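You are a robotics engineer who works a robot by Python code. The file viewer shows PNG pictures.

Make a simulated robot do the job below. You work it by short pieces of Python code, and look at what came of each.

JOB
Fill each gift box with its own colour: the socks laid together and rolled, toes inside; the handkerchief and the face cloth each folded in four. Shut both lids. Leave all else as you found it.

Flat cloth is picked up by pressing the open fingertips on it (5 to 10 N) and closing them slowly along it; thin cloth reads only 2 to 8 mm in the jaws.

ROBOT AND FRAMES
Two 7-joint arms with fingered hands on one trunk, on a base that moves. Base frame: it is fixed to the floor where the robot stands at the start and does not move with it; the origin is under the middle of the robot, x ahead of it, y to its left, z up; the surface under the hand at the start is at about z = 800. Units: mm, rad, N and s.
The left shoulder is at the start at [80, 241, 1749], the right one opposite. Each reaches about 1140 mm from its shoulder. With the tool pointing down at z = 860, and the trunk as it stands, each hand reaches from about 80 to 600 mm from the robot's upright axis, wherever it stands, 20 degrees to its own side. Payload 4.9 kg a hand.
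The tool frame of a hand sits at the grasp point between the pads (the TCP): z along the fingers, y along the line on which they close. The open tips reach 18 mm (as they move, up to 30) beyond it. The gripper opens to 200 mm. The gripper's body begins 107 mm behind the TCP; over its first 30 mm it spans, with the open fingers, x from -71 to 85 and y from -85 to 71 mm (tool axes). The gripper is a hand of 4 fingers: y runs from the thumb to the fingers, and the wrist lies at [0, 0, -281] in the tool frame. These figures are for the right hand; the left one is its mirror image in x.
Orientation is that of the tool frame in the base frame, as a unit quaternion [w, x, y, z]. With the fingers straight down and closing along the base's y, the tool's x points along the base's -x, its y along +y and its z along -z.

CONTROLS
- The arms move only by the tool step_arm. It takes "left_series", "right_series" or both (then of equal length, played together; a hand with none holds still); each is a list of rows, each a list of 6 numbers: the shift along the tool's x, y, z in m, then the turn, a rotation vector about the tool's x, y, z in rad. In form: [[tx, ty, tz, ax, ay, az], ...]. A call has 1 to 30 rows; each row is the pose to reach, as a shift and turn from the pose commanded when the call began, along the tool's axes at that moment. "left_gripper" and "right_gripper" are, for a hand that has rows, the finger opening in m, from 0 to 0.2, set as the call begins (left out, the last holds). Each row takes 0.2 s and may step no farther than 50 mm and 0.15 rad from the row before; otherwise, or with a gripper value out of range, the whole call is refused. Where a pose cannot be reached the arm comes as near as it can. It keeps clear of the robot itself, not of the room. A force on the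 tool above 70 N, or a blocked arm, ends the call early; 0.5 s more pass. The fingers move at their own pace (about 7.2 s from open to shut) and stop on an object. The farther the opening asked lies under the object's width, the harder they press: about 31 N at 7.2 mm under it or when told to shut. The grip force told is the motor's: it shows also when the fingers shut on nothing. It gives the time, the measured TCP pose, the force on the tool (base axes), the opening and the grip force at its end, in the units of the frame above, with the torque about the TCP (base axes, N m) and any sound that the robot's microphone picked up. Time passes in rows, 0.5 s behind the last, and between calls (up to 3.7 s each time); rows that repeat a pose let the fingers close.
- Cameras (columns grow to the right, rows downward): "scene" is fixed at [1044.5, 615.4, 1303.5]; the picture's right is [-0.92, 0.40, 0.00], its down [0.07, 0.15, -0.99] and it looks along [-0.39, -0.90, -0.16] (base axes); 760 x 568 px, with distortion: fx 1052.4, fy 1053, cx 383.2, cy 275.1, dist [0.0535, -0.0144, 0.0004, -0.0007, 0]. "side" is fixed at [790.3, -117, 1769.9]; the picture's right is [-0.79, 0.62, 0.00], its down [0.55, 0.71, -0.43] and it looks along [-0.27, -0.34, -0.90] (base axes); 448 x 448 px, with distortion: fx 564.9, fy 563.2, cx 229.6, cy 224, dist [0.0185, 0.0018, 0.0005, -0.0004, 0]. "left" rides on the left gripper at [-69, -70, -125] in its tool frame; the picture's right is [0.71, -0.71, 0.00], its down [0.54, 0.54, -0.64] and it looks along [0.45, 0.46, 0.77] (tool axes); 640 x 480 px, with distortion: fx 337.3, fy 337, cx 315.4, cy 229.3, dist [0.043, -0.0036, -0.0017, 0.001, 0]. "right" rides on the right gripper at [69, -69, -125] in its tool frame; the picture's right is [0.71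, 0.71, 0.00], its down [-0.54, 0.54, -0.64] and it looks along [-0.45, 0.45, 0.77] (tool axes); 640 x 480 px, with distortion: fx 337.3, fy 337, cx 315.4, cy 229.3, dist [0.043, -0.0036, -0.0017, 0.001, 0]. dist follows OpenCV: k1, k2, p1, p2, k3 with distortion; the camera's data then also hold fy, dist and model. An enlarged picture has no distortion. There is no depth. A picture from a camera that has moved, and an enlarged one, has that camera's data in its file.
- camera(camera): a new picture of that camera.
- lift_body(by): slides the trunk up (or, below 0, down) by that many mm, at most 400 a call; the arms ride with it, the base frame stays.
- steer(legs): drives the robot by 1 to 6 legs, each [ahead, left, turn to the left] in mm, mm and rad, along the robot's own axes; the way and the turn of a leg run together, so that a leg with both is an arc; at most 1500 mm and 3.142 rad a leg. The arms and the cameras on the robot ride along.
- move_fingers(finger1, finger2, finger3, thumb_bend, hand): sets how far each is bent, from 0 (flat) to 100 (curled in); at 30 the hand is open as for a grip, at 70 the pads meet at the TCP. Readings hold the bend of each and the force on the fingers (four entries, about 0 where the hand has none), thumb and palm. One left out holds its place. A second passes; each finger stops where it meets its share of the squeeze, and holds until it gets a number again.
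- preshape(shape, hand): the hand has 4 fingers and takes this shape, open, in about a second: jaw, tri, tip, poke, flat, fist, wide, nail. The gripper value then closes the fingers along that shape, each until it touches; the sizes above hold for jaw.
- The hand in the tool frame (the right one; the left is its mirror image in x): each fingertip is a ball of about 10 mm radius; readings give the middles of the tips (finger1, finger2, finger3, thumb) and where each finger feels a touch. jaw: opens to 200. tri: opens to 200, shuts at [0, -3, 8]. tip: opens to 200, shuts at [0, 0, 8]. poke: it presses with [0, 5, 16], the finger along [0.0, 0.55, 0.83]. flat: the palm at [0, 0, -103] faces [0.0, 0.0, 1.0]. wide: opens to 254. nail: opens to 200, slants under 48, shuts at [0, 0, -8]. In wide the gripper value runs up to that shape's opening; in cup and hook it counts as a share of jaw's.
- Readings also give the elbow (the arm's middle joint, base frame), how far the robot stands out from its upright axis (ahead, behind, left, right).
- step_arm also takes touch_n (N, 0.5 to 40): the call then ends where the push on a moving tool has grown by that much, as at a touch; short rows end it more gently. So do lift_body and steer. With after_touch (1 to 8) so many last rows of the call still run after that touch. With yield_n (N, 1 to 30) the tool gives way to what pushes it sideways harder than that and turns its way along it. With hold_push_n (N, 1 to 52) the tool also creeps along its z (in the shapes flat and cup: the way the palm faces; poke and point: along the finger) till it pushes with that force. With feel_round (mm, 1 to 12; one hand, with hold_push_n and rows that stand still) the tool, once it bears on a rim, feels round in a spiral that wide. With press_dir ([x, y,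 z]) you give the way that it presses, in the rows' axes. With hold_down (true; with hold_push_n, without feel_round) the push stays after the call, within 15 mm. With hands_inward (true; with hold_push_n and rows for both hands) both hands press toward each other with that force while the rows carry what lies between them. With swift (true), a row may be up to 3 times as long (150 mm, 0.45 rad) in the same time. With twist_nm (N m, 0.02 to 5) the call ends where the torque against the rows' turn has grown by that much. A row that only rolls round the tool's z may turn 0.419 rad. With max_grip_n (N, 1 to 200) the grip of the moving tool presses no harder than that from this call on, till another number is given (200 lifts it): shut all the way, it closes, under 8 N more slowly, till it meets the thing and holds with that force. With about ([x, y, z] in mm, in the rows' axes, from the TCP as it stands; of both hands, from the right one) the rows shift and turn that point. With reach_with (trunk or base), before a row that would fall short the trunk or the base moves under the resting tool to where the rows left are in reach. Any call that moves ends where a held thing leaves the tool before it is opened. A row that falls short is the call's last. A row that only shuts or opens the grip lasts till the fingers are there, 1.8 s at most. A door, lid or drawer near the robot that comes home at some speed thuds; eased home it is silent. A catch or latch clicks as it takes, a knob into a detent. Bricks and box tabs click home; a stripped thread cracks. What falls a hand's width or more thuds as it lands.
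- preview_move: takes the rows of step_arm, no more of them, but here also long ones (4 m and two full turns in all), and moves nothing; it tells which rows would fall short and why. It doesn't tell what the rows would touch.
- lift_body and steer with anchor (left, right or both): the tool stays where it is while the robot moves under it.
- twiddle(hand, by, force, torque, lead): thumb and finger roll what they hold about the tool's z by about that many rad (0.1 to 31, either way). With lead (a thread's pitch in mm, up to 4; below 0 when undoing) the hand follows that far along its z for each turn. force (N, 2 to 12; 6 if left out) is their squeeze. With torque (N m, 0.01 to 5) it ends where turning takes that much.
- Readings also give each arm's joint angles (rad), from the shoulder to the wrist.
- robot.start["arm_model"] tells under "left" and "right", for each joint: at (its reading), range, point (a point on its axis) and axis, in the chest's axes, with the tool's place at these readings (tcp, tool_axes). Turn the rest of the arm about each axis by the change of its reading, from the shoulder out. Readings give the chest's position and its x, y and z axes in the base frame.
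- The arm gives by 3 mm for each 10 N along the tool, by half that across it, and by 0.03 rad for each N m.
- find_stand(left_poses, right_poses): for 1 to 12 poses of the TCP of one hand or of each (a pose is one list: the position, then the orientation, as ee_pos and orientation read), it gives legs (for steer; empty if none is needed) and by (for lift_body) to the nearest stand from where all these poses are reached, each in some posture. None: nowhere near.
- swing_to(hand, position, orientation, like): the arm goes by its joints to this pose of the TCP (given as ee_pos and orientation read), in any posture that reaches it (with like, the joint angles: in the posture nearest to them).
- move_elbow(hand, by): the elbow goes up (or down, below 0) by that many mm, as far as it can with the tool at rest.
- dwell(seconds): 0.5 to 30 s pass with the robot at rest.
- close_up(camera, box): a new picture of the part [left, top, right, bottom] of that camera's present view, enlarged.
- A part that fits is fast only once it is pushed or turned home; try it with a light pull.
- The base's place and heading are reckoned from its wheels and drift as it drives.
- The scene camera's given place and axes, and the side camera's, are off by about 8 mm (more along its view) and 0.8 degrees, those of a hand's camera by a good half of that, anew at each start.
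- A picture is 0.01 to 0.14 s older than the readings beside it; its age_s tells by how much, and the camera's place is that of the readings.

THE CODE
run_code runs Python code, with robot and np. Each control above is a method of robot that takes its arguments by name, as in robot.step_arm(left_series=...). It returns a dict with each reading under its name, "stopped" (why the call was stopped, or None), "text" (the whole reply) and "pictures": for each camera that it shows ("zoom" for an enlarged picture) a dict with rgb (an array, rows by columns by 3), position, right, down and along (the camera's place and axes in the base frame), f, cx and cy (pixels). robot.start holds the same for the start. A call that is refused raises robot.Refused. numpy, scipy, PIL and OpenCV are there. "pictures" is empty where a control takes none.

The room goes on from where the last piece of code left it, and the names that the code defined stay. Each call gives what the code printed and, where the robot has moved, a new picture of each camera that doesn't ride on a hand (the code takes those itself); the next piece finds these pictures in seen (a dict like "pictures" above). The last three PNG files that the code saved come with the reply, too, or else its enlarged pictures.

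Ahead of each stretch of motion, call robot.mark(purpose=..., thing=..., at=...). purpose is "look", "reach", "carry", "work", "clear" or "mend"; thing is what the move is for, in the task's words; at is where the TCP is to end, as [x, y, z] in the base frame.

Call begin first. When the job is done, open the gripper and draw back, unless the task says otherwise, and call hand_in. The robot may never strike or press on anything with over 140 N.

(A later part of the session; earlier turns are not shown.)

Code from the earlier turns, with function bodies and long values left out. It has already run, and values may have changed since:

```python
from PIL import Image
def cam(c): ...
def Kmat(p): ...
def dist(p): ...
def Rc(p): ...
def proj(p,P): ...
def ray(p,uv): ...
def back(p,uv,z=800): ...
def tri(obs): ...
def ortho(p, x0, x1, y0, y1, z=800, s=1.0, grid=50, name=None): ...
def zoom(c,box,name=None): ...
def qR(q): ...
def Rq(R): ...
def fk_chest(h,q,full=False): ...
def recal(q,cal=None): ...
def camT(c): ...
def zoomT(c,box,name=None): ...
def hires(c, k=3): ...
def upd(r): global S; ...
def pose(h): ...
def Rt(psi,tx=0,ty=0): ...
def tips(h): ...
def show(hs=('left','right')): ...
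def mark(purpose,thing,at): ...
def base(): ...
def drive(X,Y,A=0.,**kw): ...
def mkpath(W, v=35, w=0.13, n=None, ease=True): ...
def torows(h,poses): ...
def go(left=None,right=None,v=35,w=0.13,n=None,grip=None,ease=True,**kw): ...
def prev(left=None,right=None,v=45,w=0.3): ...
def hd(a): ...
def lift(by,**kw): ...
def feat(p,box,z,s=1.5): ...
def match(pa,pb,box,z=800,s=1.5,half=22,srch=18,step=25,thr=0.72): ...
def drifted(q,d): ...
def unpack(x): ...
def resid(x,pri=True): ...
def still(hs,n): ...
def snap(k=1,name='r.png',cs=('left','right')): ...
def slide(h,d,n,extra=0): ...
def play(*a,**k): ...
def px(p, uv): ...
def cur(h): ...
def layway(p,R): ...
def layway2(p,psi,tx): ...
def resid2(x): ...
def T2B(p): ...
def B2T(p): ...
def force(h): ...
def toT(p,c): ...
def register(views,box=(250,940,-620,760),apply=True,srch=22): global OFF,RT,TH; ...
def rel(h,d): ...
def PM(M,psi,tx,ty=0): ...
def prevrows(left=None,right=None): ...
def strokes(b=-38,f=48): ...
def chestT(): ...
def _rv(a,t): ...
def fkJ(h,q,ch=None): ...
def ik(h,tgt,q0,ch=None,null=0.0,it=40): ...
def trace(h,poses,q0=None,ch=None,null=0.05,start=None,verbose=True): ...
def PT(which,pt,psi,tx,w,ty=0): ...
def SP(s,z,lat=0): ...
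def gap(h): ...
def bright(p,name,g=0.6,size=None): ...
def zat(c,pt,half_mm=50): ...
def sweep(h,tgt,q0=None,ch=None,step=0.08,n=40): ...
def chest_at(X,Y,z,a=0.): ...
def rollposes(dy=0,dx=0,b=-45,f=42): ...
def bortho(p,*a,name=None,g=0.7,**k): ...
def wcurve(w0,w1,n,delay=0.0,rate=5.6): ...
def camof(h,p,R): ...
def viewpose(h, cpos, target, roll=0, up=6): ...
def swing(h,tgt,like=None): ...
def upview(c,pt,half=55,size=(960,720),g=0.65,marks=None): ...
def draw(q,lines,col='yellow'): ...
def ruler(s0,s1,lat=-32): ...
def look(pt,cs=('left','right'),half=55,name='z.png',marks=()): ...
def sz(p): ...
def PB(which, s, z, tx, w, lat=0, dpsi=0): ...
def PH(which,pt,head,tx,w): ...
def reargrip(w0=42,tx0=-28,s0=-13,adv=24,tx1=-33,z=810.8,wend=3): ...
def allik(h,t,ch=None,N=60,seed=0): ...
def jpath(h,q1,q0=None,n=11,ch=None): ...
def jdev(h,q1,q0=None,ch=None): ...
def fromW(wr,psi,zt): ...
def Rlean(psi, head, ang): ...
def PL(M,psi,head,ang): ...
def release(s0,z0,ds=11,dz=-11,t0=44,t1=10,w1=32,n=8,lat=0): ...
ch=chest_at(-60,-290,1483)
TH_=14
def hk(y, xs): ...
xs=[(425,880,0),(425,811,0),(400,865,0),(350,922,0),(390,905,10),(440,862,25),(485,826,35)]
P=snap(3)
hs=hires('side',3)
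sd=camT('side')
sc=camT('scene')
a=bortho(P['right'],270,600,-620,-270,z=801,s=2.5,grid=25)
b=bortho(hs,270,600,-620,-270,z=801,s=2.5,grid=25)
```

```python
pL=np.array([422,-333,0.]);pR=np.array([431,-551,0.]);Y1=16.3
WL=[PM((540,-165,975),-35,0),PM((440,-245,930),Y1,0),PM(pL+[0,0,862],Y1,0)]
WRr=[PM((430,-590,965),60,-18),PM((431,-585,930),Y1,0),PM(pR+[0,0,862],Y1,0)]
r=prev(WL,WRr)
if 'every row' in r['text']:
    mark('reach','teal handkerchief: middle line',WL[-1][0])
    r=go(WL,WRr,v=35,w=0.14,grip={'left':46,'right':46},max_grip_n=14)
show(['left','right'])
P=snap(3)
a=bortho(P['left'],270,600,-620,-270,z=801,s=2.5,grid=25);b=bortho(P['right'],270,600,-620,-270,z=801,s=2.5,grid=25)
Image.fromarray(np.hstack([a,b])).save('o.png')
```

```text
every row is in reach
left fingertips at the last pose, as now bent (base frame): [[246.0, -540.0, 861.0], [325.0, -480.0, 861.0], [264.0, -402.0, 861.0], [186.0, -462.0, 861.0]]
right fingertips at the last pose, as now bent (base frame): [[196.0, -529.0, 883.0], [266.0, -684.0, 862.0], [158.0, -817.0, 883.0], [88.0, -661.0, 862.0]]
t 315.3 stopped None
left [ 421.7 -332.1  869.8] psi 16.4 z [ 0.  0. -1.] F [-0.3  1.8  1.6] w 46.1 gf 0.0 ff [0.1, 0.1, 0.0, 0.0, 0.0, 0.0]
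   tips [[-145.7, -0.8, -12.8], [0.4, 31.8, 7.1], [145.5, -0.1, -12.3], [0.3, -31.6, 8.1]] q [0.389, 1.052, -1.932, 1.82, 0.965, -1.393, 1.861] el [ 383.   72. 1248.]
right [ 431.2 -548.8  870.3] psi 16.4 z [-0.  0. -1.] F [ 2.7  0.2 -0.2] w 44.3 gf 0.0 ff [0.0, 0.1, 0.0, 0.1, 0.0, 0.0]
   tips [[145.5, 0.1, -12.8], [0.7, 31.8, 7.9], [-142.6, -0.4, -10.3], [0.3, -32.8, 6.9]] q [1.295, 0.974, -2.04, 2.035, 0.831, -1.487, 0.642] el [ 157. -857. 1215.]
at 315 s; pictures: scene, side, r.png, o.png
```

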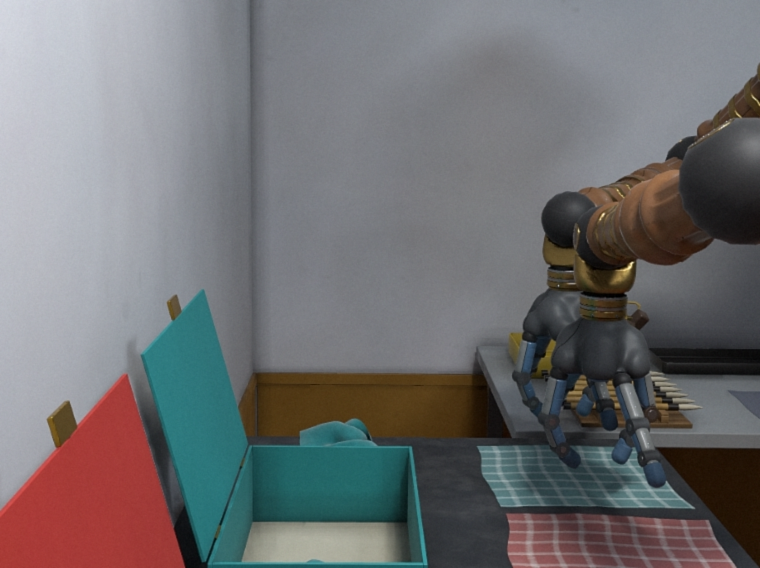

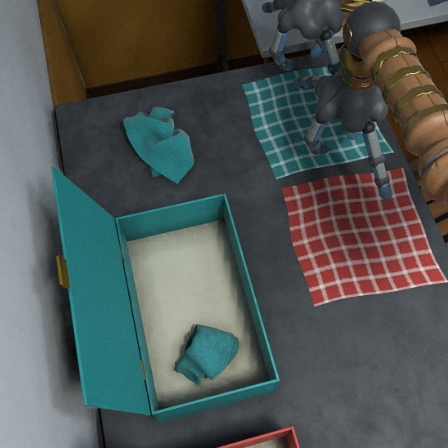

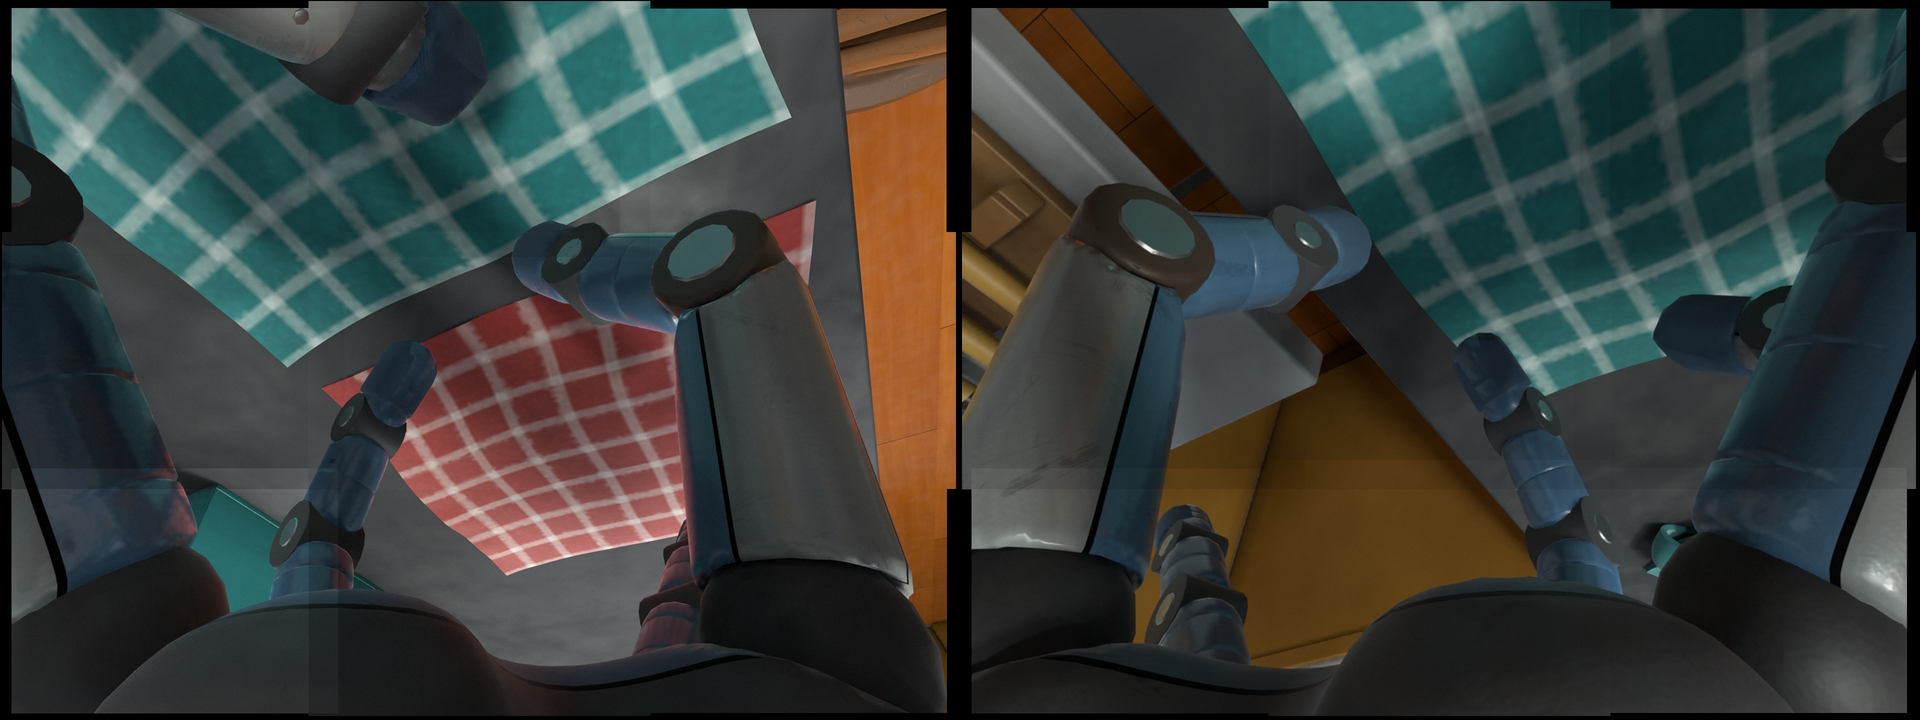

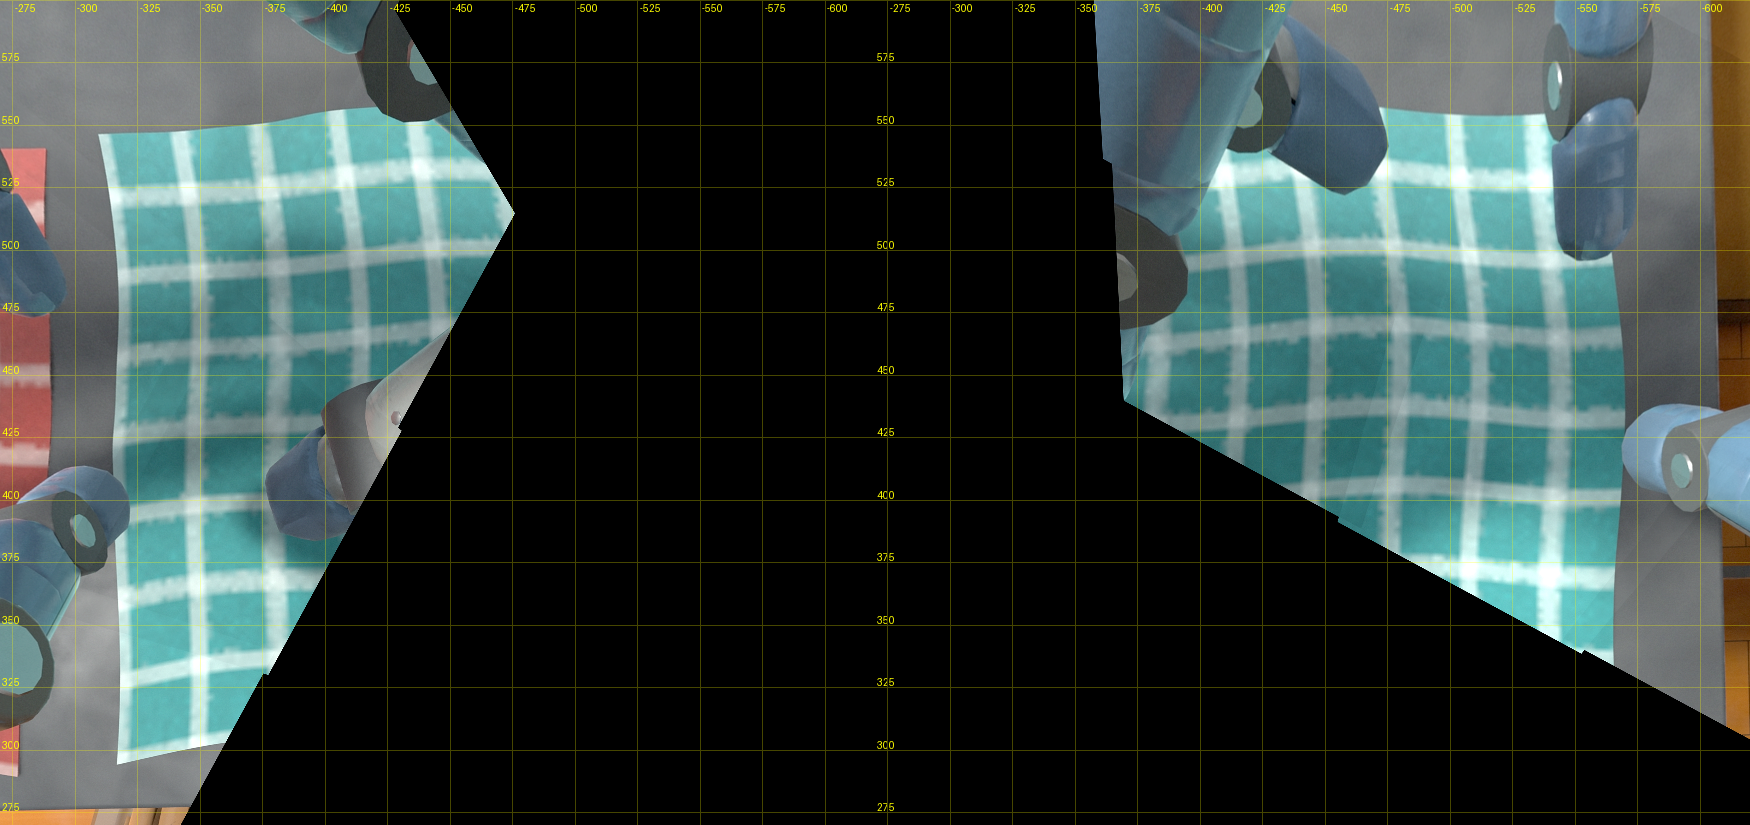

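```python
def both(dx,z,t=0,yaw=None): 
    y=Y1 if yaw is None else yaw
    return PM(pL+hd(2.3)*dx+[0,0,z],y,t),PM(pR+hd(2.3)*dx+[0,0,z],y,t)
def go2(L,**k): return go([a[0] for a in L],[a[1] for a in L],**k)
pL=np.array([421.5,-332,0.]);pR=np.array([431,-551,0.])
mark('work','teal handkerchief: first fold',pL+[0,0,817])
r=go2([both(0,822),both(0,808.7)],v=20)
print(force('left'),force('right'),tips('left')[[1,3],2].round(1),tips('right')[[1,3],2].round(1))
r=play(still(['left','right'],11),grip={'left':0,'right':0},hold_push_n=7)
print(force('left'),force('right'),gap('left'),gap('right'))
r=go2([both(-4,830),both(-15,858)],v=18)
show(['left','right']);print(gap('left'),gap('right'))
Z=look((410,-440,830),cs=('scene','side'),half=130)
P=snap(1)
```

```text
[-0.60721069  0.3889668   7.3       ] [ 0.56706845 -0.2973775   7.9       ] [812.2 811.2] [811.4 812.1]
[ 0.64227599 -1.4654288   7.        ] [3.07389394 1.45642577 4.8       ] 18.9 19.6
t 323.3 stopped None
left [ 406.5 -332.4  864.1] psi 16.4 z [ 0.  0. -1.] F [-0.3  0.3  0.3] w 0.0 gf 14.0 ff [0.1, 0.0, 0.0, 0.0, 0.0, 0.1]
   tips [[-115.7, -0.2, 5.5], [0.2, 8.9, 8.8], [116.1, -0.3, 5.9], [0.4, -10.0, 8.3]] q [0.398, 1.033, -1.948, 1.841, 0.939, -1.401, 1.881] el [ 378.   73. 1240.]
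right [ 416.4 -551.7  865.2] psi 16.1 z [ 0. -0. -1.] F [-0.5  1.1 -0.1] w 0.0 gf 14.2 ff [0.0, 0.0, 0.0, 0.0, 0.1, 0.0]
   tips [[114.2, -1.0, 5.6], [0.1, 10.7, 8.7], [-115.6, -0.1, 6.3], [-0.4, -8.9, 8.9]] q [1.332, 0.969, -2.075, 2.059, 0.805, -1.485, 0.649] el [ 144. -860. 1212.]
18.9 19.6
at 323 s; pictures: scene, side, z.png, r.png
```

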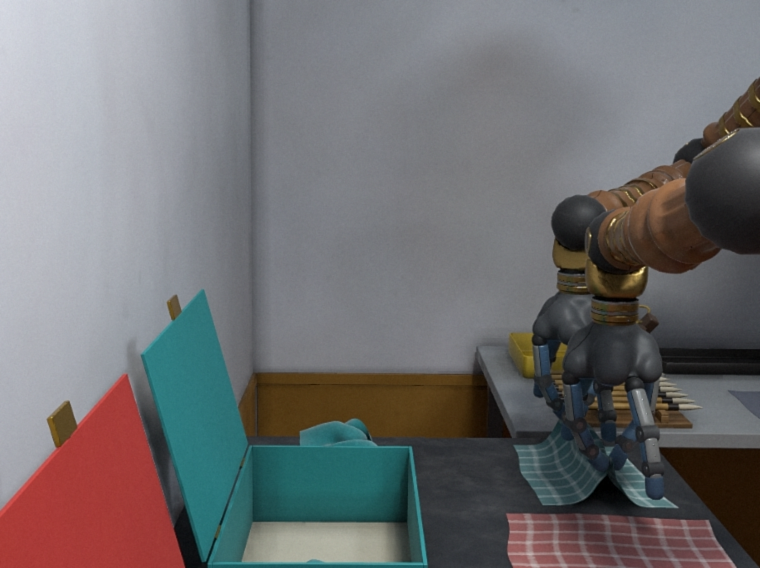

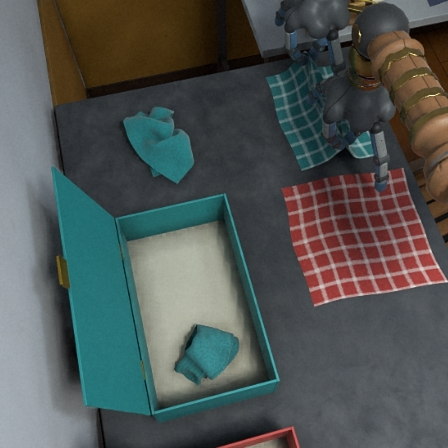

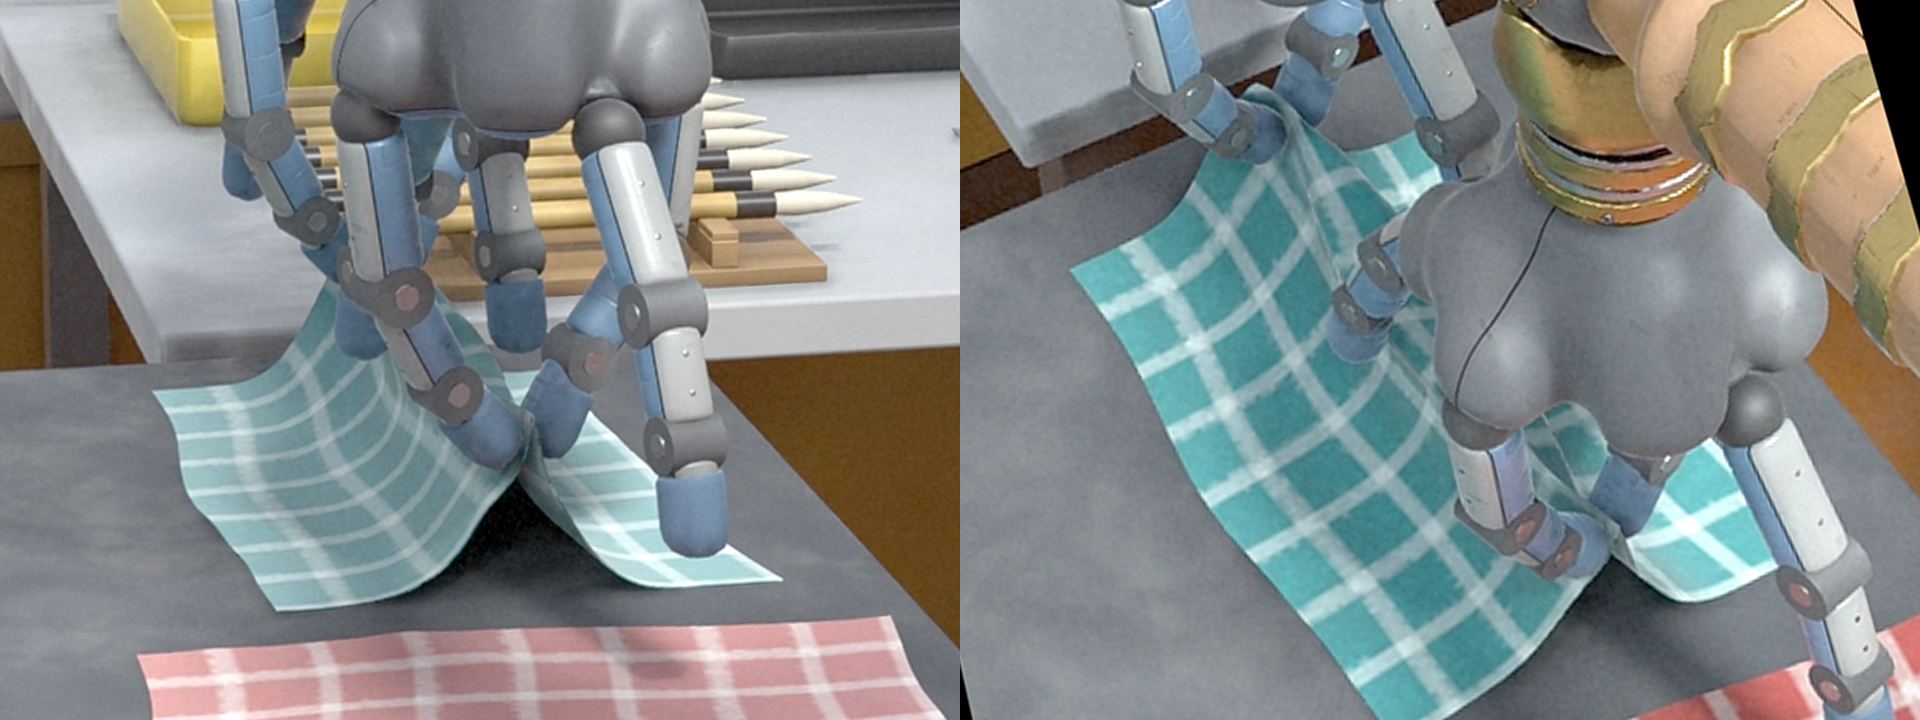

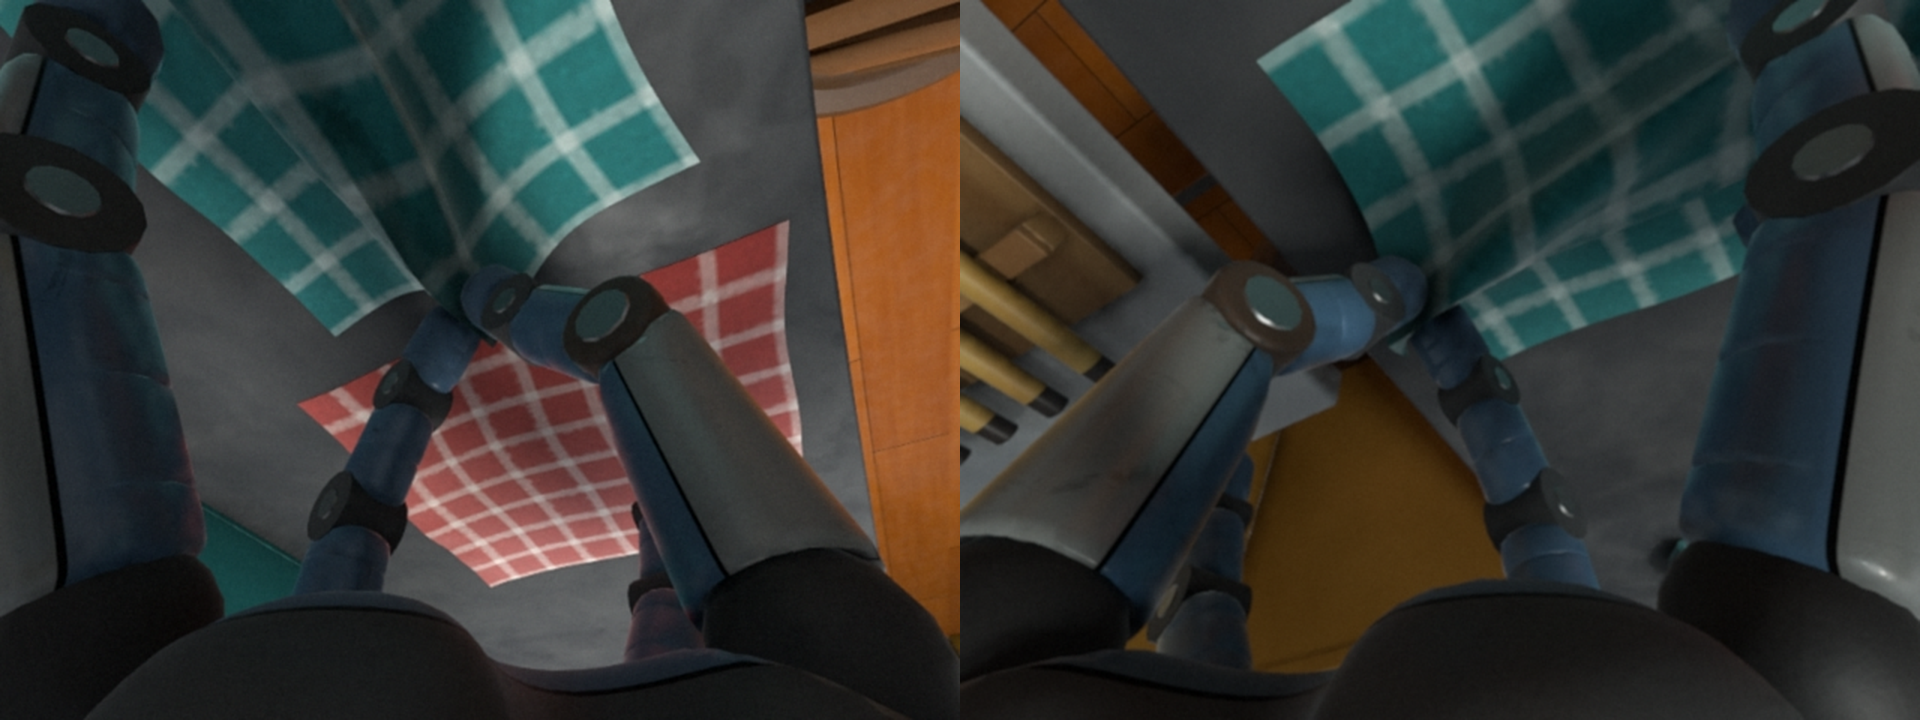

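```python
pL=np.array([421.5,-331,0.]);pR=np.array([431,-553,0.])
r=go2([both(-40,900),both(-65,932)],v=18)
show(['left','right']);print(gap('left'),gap('right'))
Z=look((360,-440,870),cs=('scene','side'),half=130)
```

```text
t 325.0 stopped None
left [ 356.8 -333.4  940.3] psi 16.4 z [-0.01  0.   -1.  ] F [ 0.3  0.  -1. ] w 0.0 gf 14.0 ff [0.0, 0.1, 0.1, 0.0, 0.1, 0.1]
   tips [[-115.7, -0.2, 5.5], [0.2, 8.9, 8.8], [116.1, -0.3, 5.9], [0.4, -10.0, 8.3]] q [0.407, 1.08, -1.902, 2.058, 0.99, -1.536, 2.023] el [ 388.   81. 1259.]
right [ 366.9 -556.3  939.2] psi 16.1 z [ 0. -0. -1.] F [ 2.4 -0.2 -0.7] w 0.0 gf 14.3 ff [0.0, 0.0, 0.0, 0.0, 0.0, 0.0]
   tips [[114.2, -1.0, 5.6], [0.1, 10.7, 8.7], [-115.6, -0.1, 6.3], [-0.4, -8.9, 8.9]] q [1.424, 1.037, -2.068, 2.295, 0.852, -1.6, 0.728] el [ 116. -887. 1237.]
18.9 19.6
at 325 s; pictures: scene, side, z.png
```

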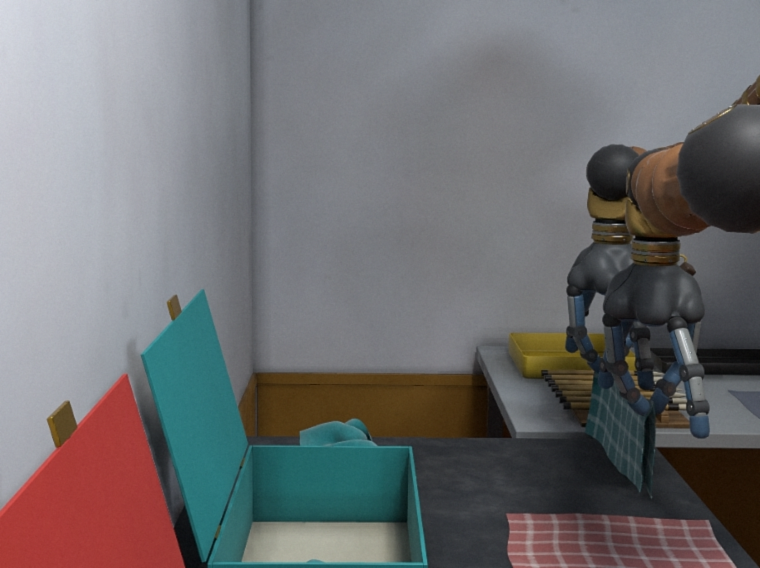

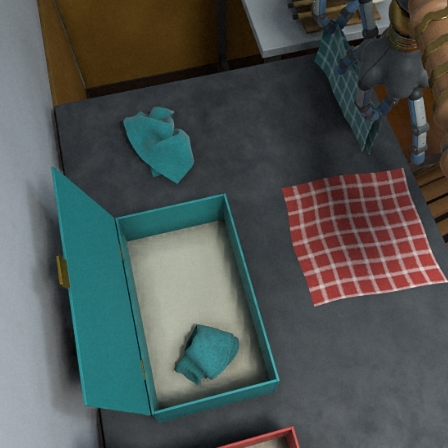

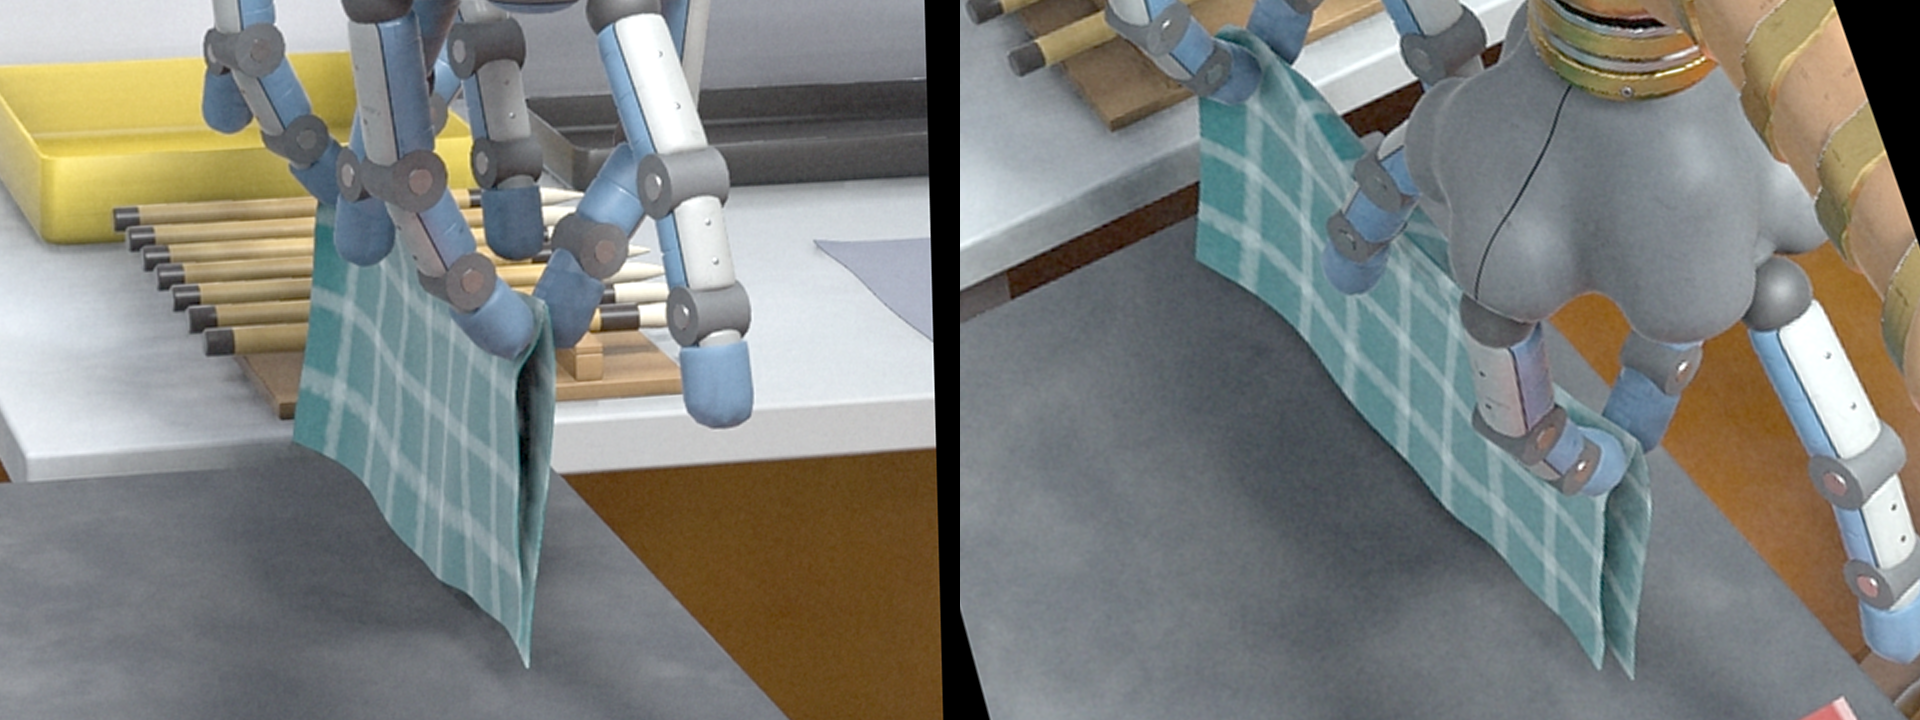

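```python
L=[both(-42,912,5),both(0,888,15),both(48,850,28),both(85,825,33)]
r=prev([a[0] for a in L],[a[1] for a in L])
r=go2(L,v=20,w=0.1)
show(['left','right'])
Z=look((450,-440,830),cs=('scene','side'),half=130)
```

```text
every row is in reach
left fingertips at the last pose, as now bent (base frame): [[321.0, -615.0, 826.0], [341.0, -501.0, 819.0], [351.0, -386.0, 827.0], [326.0, -499.0, 830.0]]
right fingertips at the last pose, as now bent (base frame): [[270.0, -594.0, 826.0], [263.0, -709.0, 817.0], [241.0, -823.0, 826.0], [247.0, -707.0, 828.0]]
t 328.8 stopped None
left [ 510.5 -326.8  831.1] psi 16.1 z [-0.53 -0.15 -0.84] F [2.2 0.2 1.9] w 0.0 gf 13.6 ff [0.0, 0.1, 0.0, 0.0, 0.1, 0.0]
   tips [[-115.7, -0.2, 5.5], [0.2, 8.9, 8.8], [116.1, -0.3, 5.9], [-0.5, -9.8, 9.8]] q [0.188, 0.976, -1.621, 0.991, 1.604, -1.482, 1.061] el [ 387.   -8. 1229.]
right [ 521.  -548.6  831.1] psi 16.2 z [-0.52 -0.15 -0.84] F [ 1.7 -1.   1.4] w 0.0 gf 13.7 ff [0.0, 0.0, 0.0, 0.1, 0.1, 0.1]
   tips [[114.2, -1.0, 5.6], [0.1, 10.7, 8.7], [-115.6, -0.1, 6.3], [-0.4, -8.9, 8.9]] q [0.66, 0.974, -1.717, 1.178, 1.25, -1.772, 0.367] el [ 337. -712. 1225.]
at 329 s; pictures: scene, side, z.png
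```

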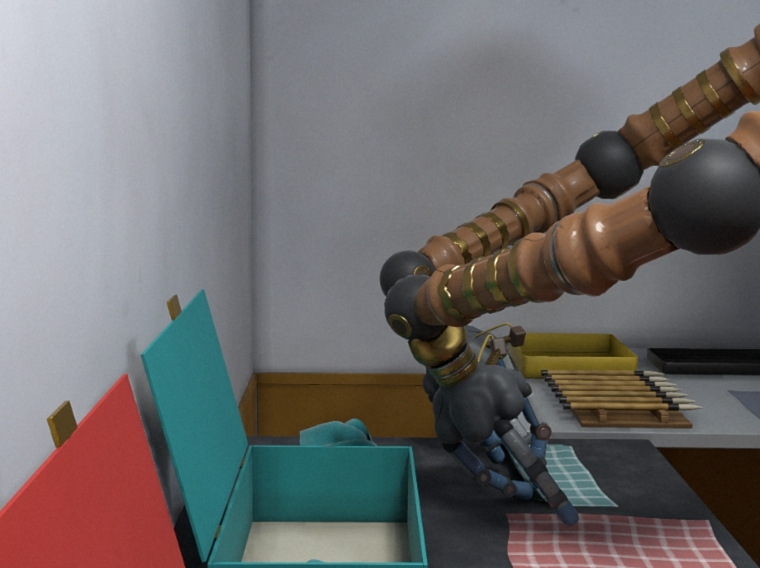

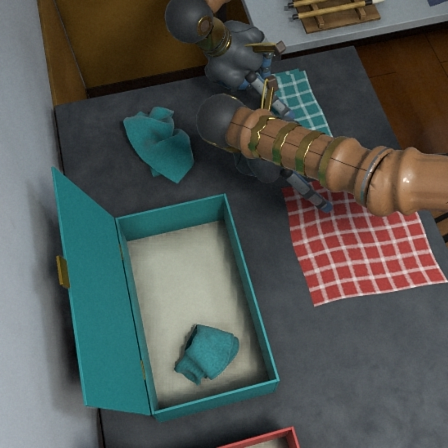

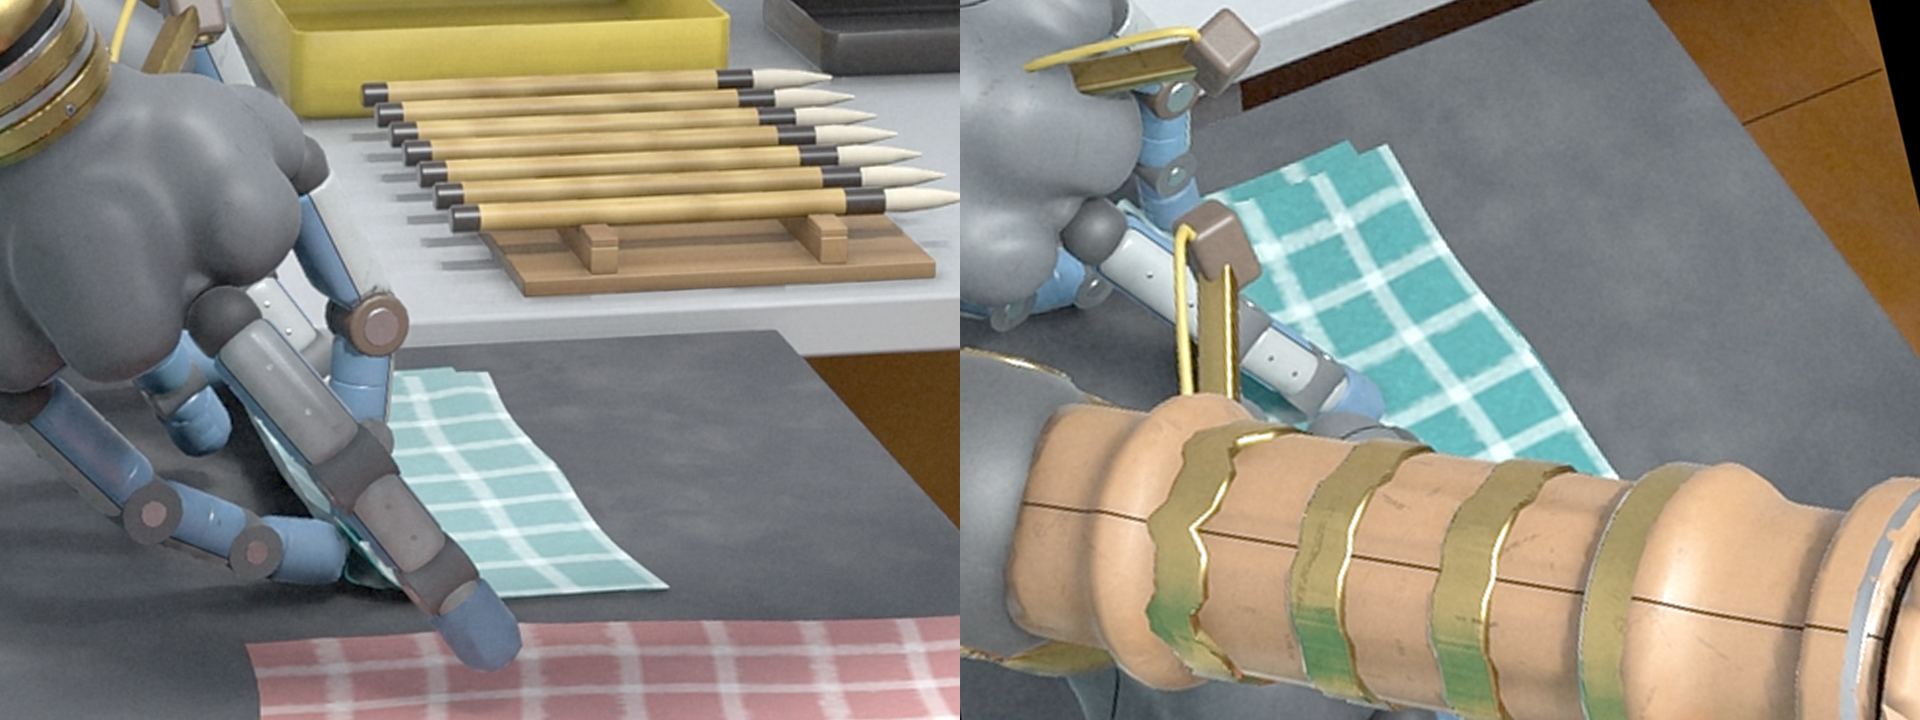

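```python
L=[both(98,825,31),both(104,836,27),both(95,880,12)]
mark('clear','teal handkerchief: let go of the first fold',L[-1][0][0])
r=go2(L[:2],n=6,grip={'left':40,'right':40},ease=False)
r=go([L[2][0],PM((480,-300,915),10,0)],[L[2][1],PM((500,-640,950),25,0)],v=25,grip={'left':48,'right':90})
show(['left','right'])
P=snap(3)
q=P['left'];p,R=pose('left');k=q['rgb'].shape[1]/960
def intool(uv,xp=-14):
    d=back(q,(uv[0]*k,uv[1]*k),700)[0]-q['position'];o=R.T@(q['position']-p);d=R.T@d;t=(xp-o[0])/d[0];return (o+t*d).round(0)
for n,a,b in [('46',(847,200),(678,180)),('58',(730,243),(590,237)),('69',(610,308),(513,292)),('50',(808,207),(650,200))]: print(n,intool(a),intool(b))
hs=hires('side',3);a=bortho(hs,330,600,-620,-270,z=803,s=3,grid=25,name='o.png')
```

```text
t 332.7 stopped None
left [ 480.5 -300.5  922.2] psi 10.2 z [-0.01 -0.   -1.  ] F [ 0.2 -0.7  0.7] w 46.1 gf 0.1 ff [0.0, 0.0, 0.0, 0.1, 0.1, 0.0]
   tips [[-145.9, 0.2, -13.8], [-0.2, 34.0, 8.9], [146.2, 0.0, -13.0], [-0.9, -33.6, 8.4]] q [0.438, 1.169, -1.876, 1.817, 1.101, -1.395, 1.653] el [ 402.  100. 1295.]
right [ 500.4 -640.3  956.8] psi 25.1 z [-0. -0. -1.] F [ 0.2 -1.1 -0.9] w 87.8 gf 0.0 ff [0.0, 0.0, 0.0, 0.1, 0.0, 0.0]
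   tips [[145.3, -0.5, -12.5], [-0.7, 55.3, 8.3], [-145.8, -0.3, -13.1], [0.1, -54.3, 9.4]] q [1.299, 1.114, -1.822, 1.972, 1.051, -1.538, 0.309] el [ 169. -892. 1275.]
46 [-14. -91. -61.] [-14. -76. -28.]
58 [-14. -76. -54.] [-14. -54. -24.]
69 [-14. -53. -51.] [-14. -31. -22.]
50 [-14. -88. -58.] [-14. -69. -27.]
at 333 s; pictures: scene, side, r.png, o.png
```

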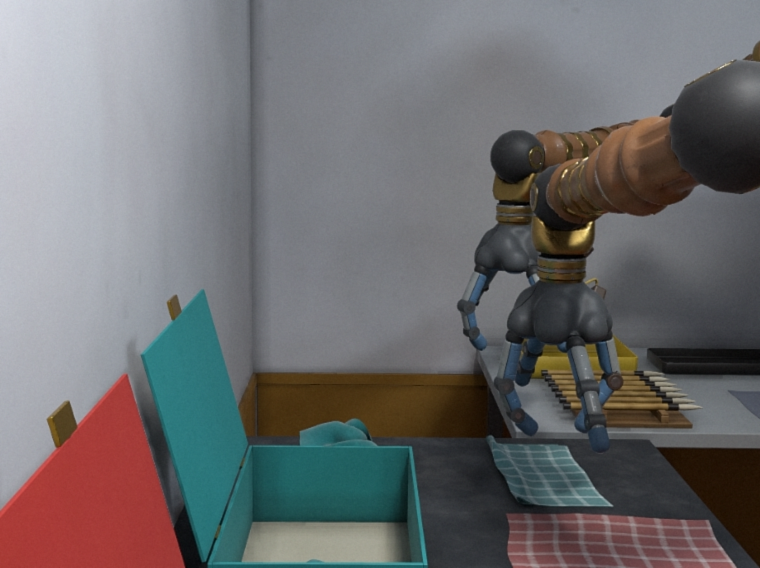

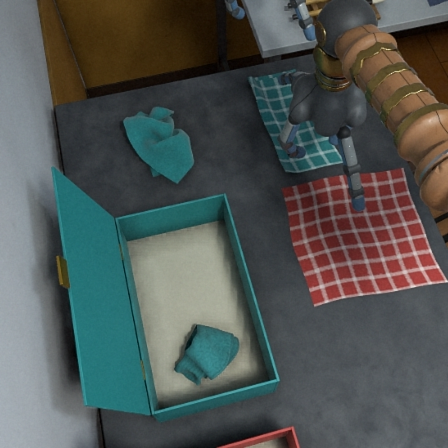

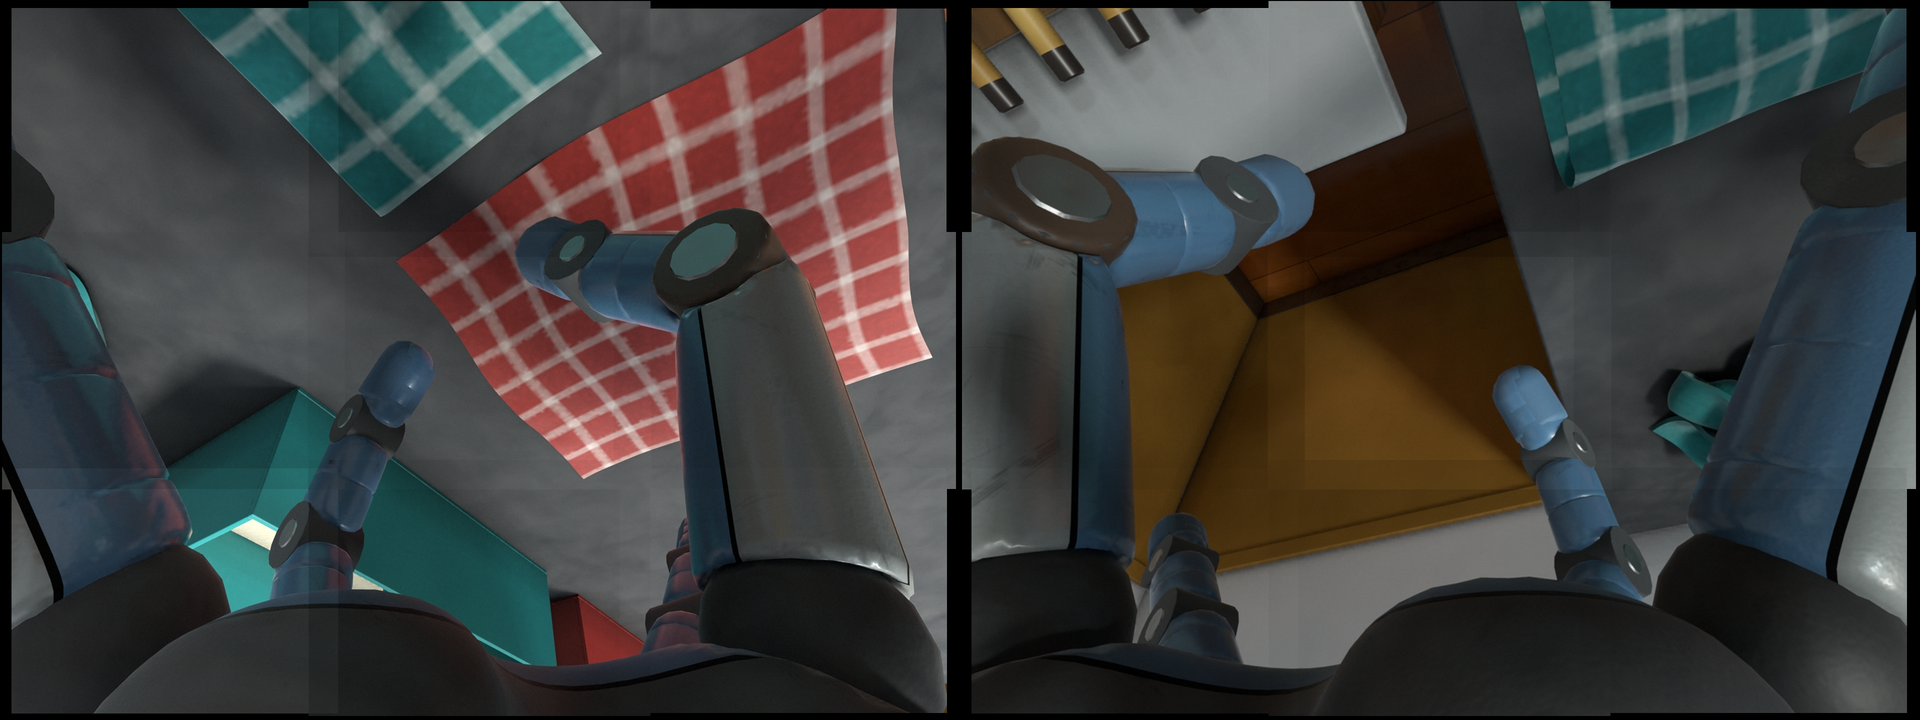

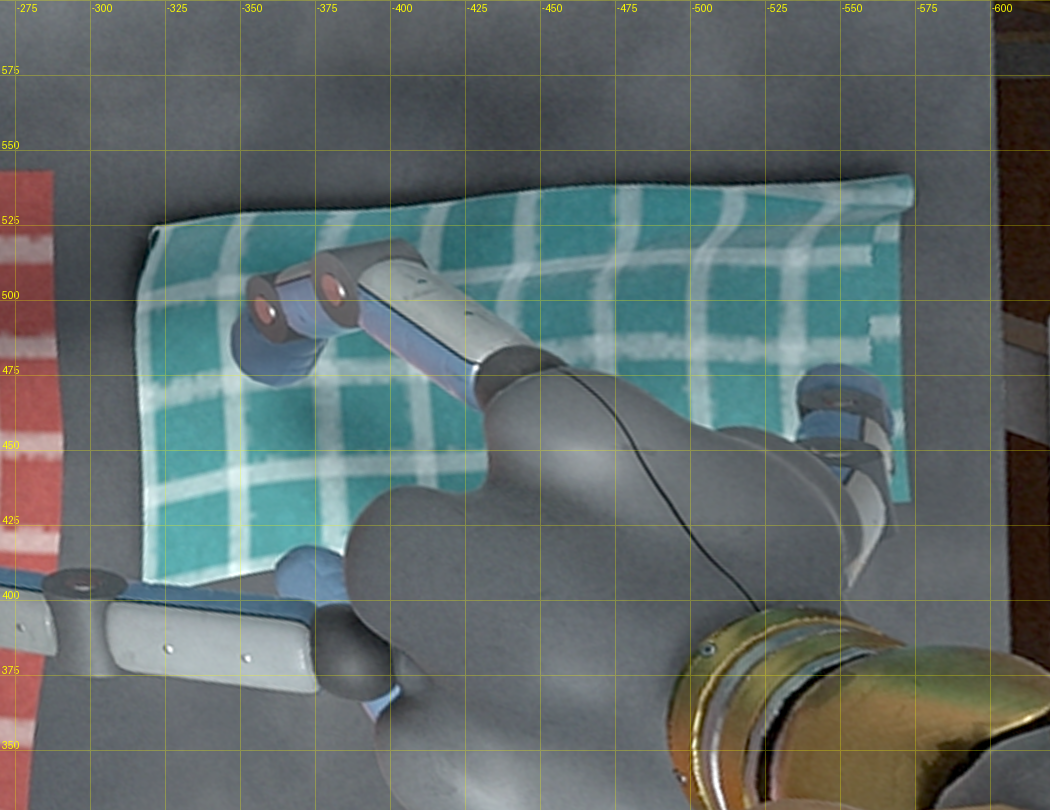

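```python
vp=viewpose('right',np.array([360,-880,1050.]),(560,-400,850));print(vp[0].round())
c0=np.array([475.,-444,0]);Y2=-87
WL=[PM((475,-350,915),-35,0),PM(c0+[0,0,850],Y2,0)]
WRr=[PL((470,-730,995),55,-110,15),vp]
r=prev(WL,WRr)
if 'every row' in r['text']:
    mark('reach','teal handkerchief: middle of the strip',WL[-1][0])
    r=go(WL,WRr,v=35,w=0.14,grip={'left':50,'right':120})
show(['left','right'])
P=snap(3)
a=bortho(P['left'],330,600,-620,-270,z=803,s=2.5,grid=25);b=bortho(P['right'],330,600,-620,-270,z=803,s=2.5,grid=25)
Image.fromarray(np.hstack([a,b])).save('o.png')
```

```text
[ 419. -740. 1004.]
every row is in reach
left fingertips at the last pose, as now bent (base frame): [[122.0, -543.0, 872.0], [247.0, -626.0, 849.0], [395.0, -646.0, 870.0], [271.0, -563.0, 849.0]]
right fingertips at the last pose, as now bent (base frame): [[-49.0, -832.0, 954.0], [88.0, -790.0, 1019.0], [216.0, -865.0, 1073.0], [96.0, -889.0, 974.0]]
t 336.3 stopped None
left [ 475.1 -444.   857.1] psi -87.2 z [-0.    0.01 -1.  ] F [ 0.9  1.2 -0.7] w 47.9 gf 0.1 ff [0.1, 0.0, 0.0, 0.0, 0.1, 0.0]
   tips [[-145.9, 0.2, -13.8], [-0.1, 35.6, 9.2], [146.2, 0.0, -13.0], [0.2, -35.1, 9.5]] q [0.014, 1.234, -1.972, 1.463, 1.248, -1.159, 0.058] el [ 434.  -70. 1318.]
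right [ 419.3 -740.4 1002.9] psi 106.4 z [ 0.23  0.53 -0.82] F [ 2.2  1.1 -1.6] w 119.2 gf 0.0 ff [0.0, 0.0, 0.0, 0.0, 0.0, 0.1]
   tips [[145.3, -0.5, -12.5], [0.1, 68.7, 7.4], [-145.8, -0.3, -13.1], [0.1, -69.7, 8.6]] q [1.868, 1.173, -1.866, 1.962, 1.632, -1.155, -1.915] el [ -57. -924. 1296.]
at 336 s; pictures: scene, side, r.png, o.png
```

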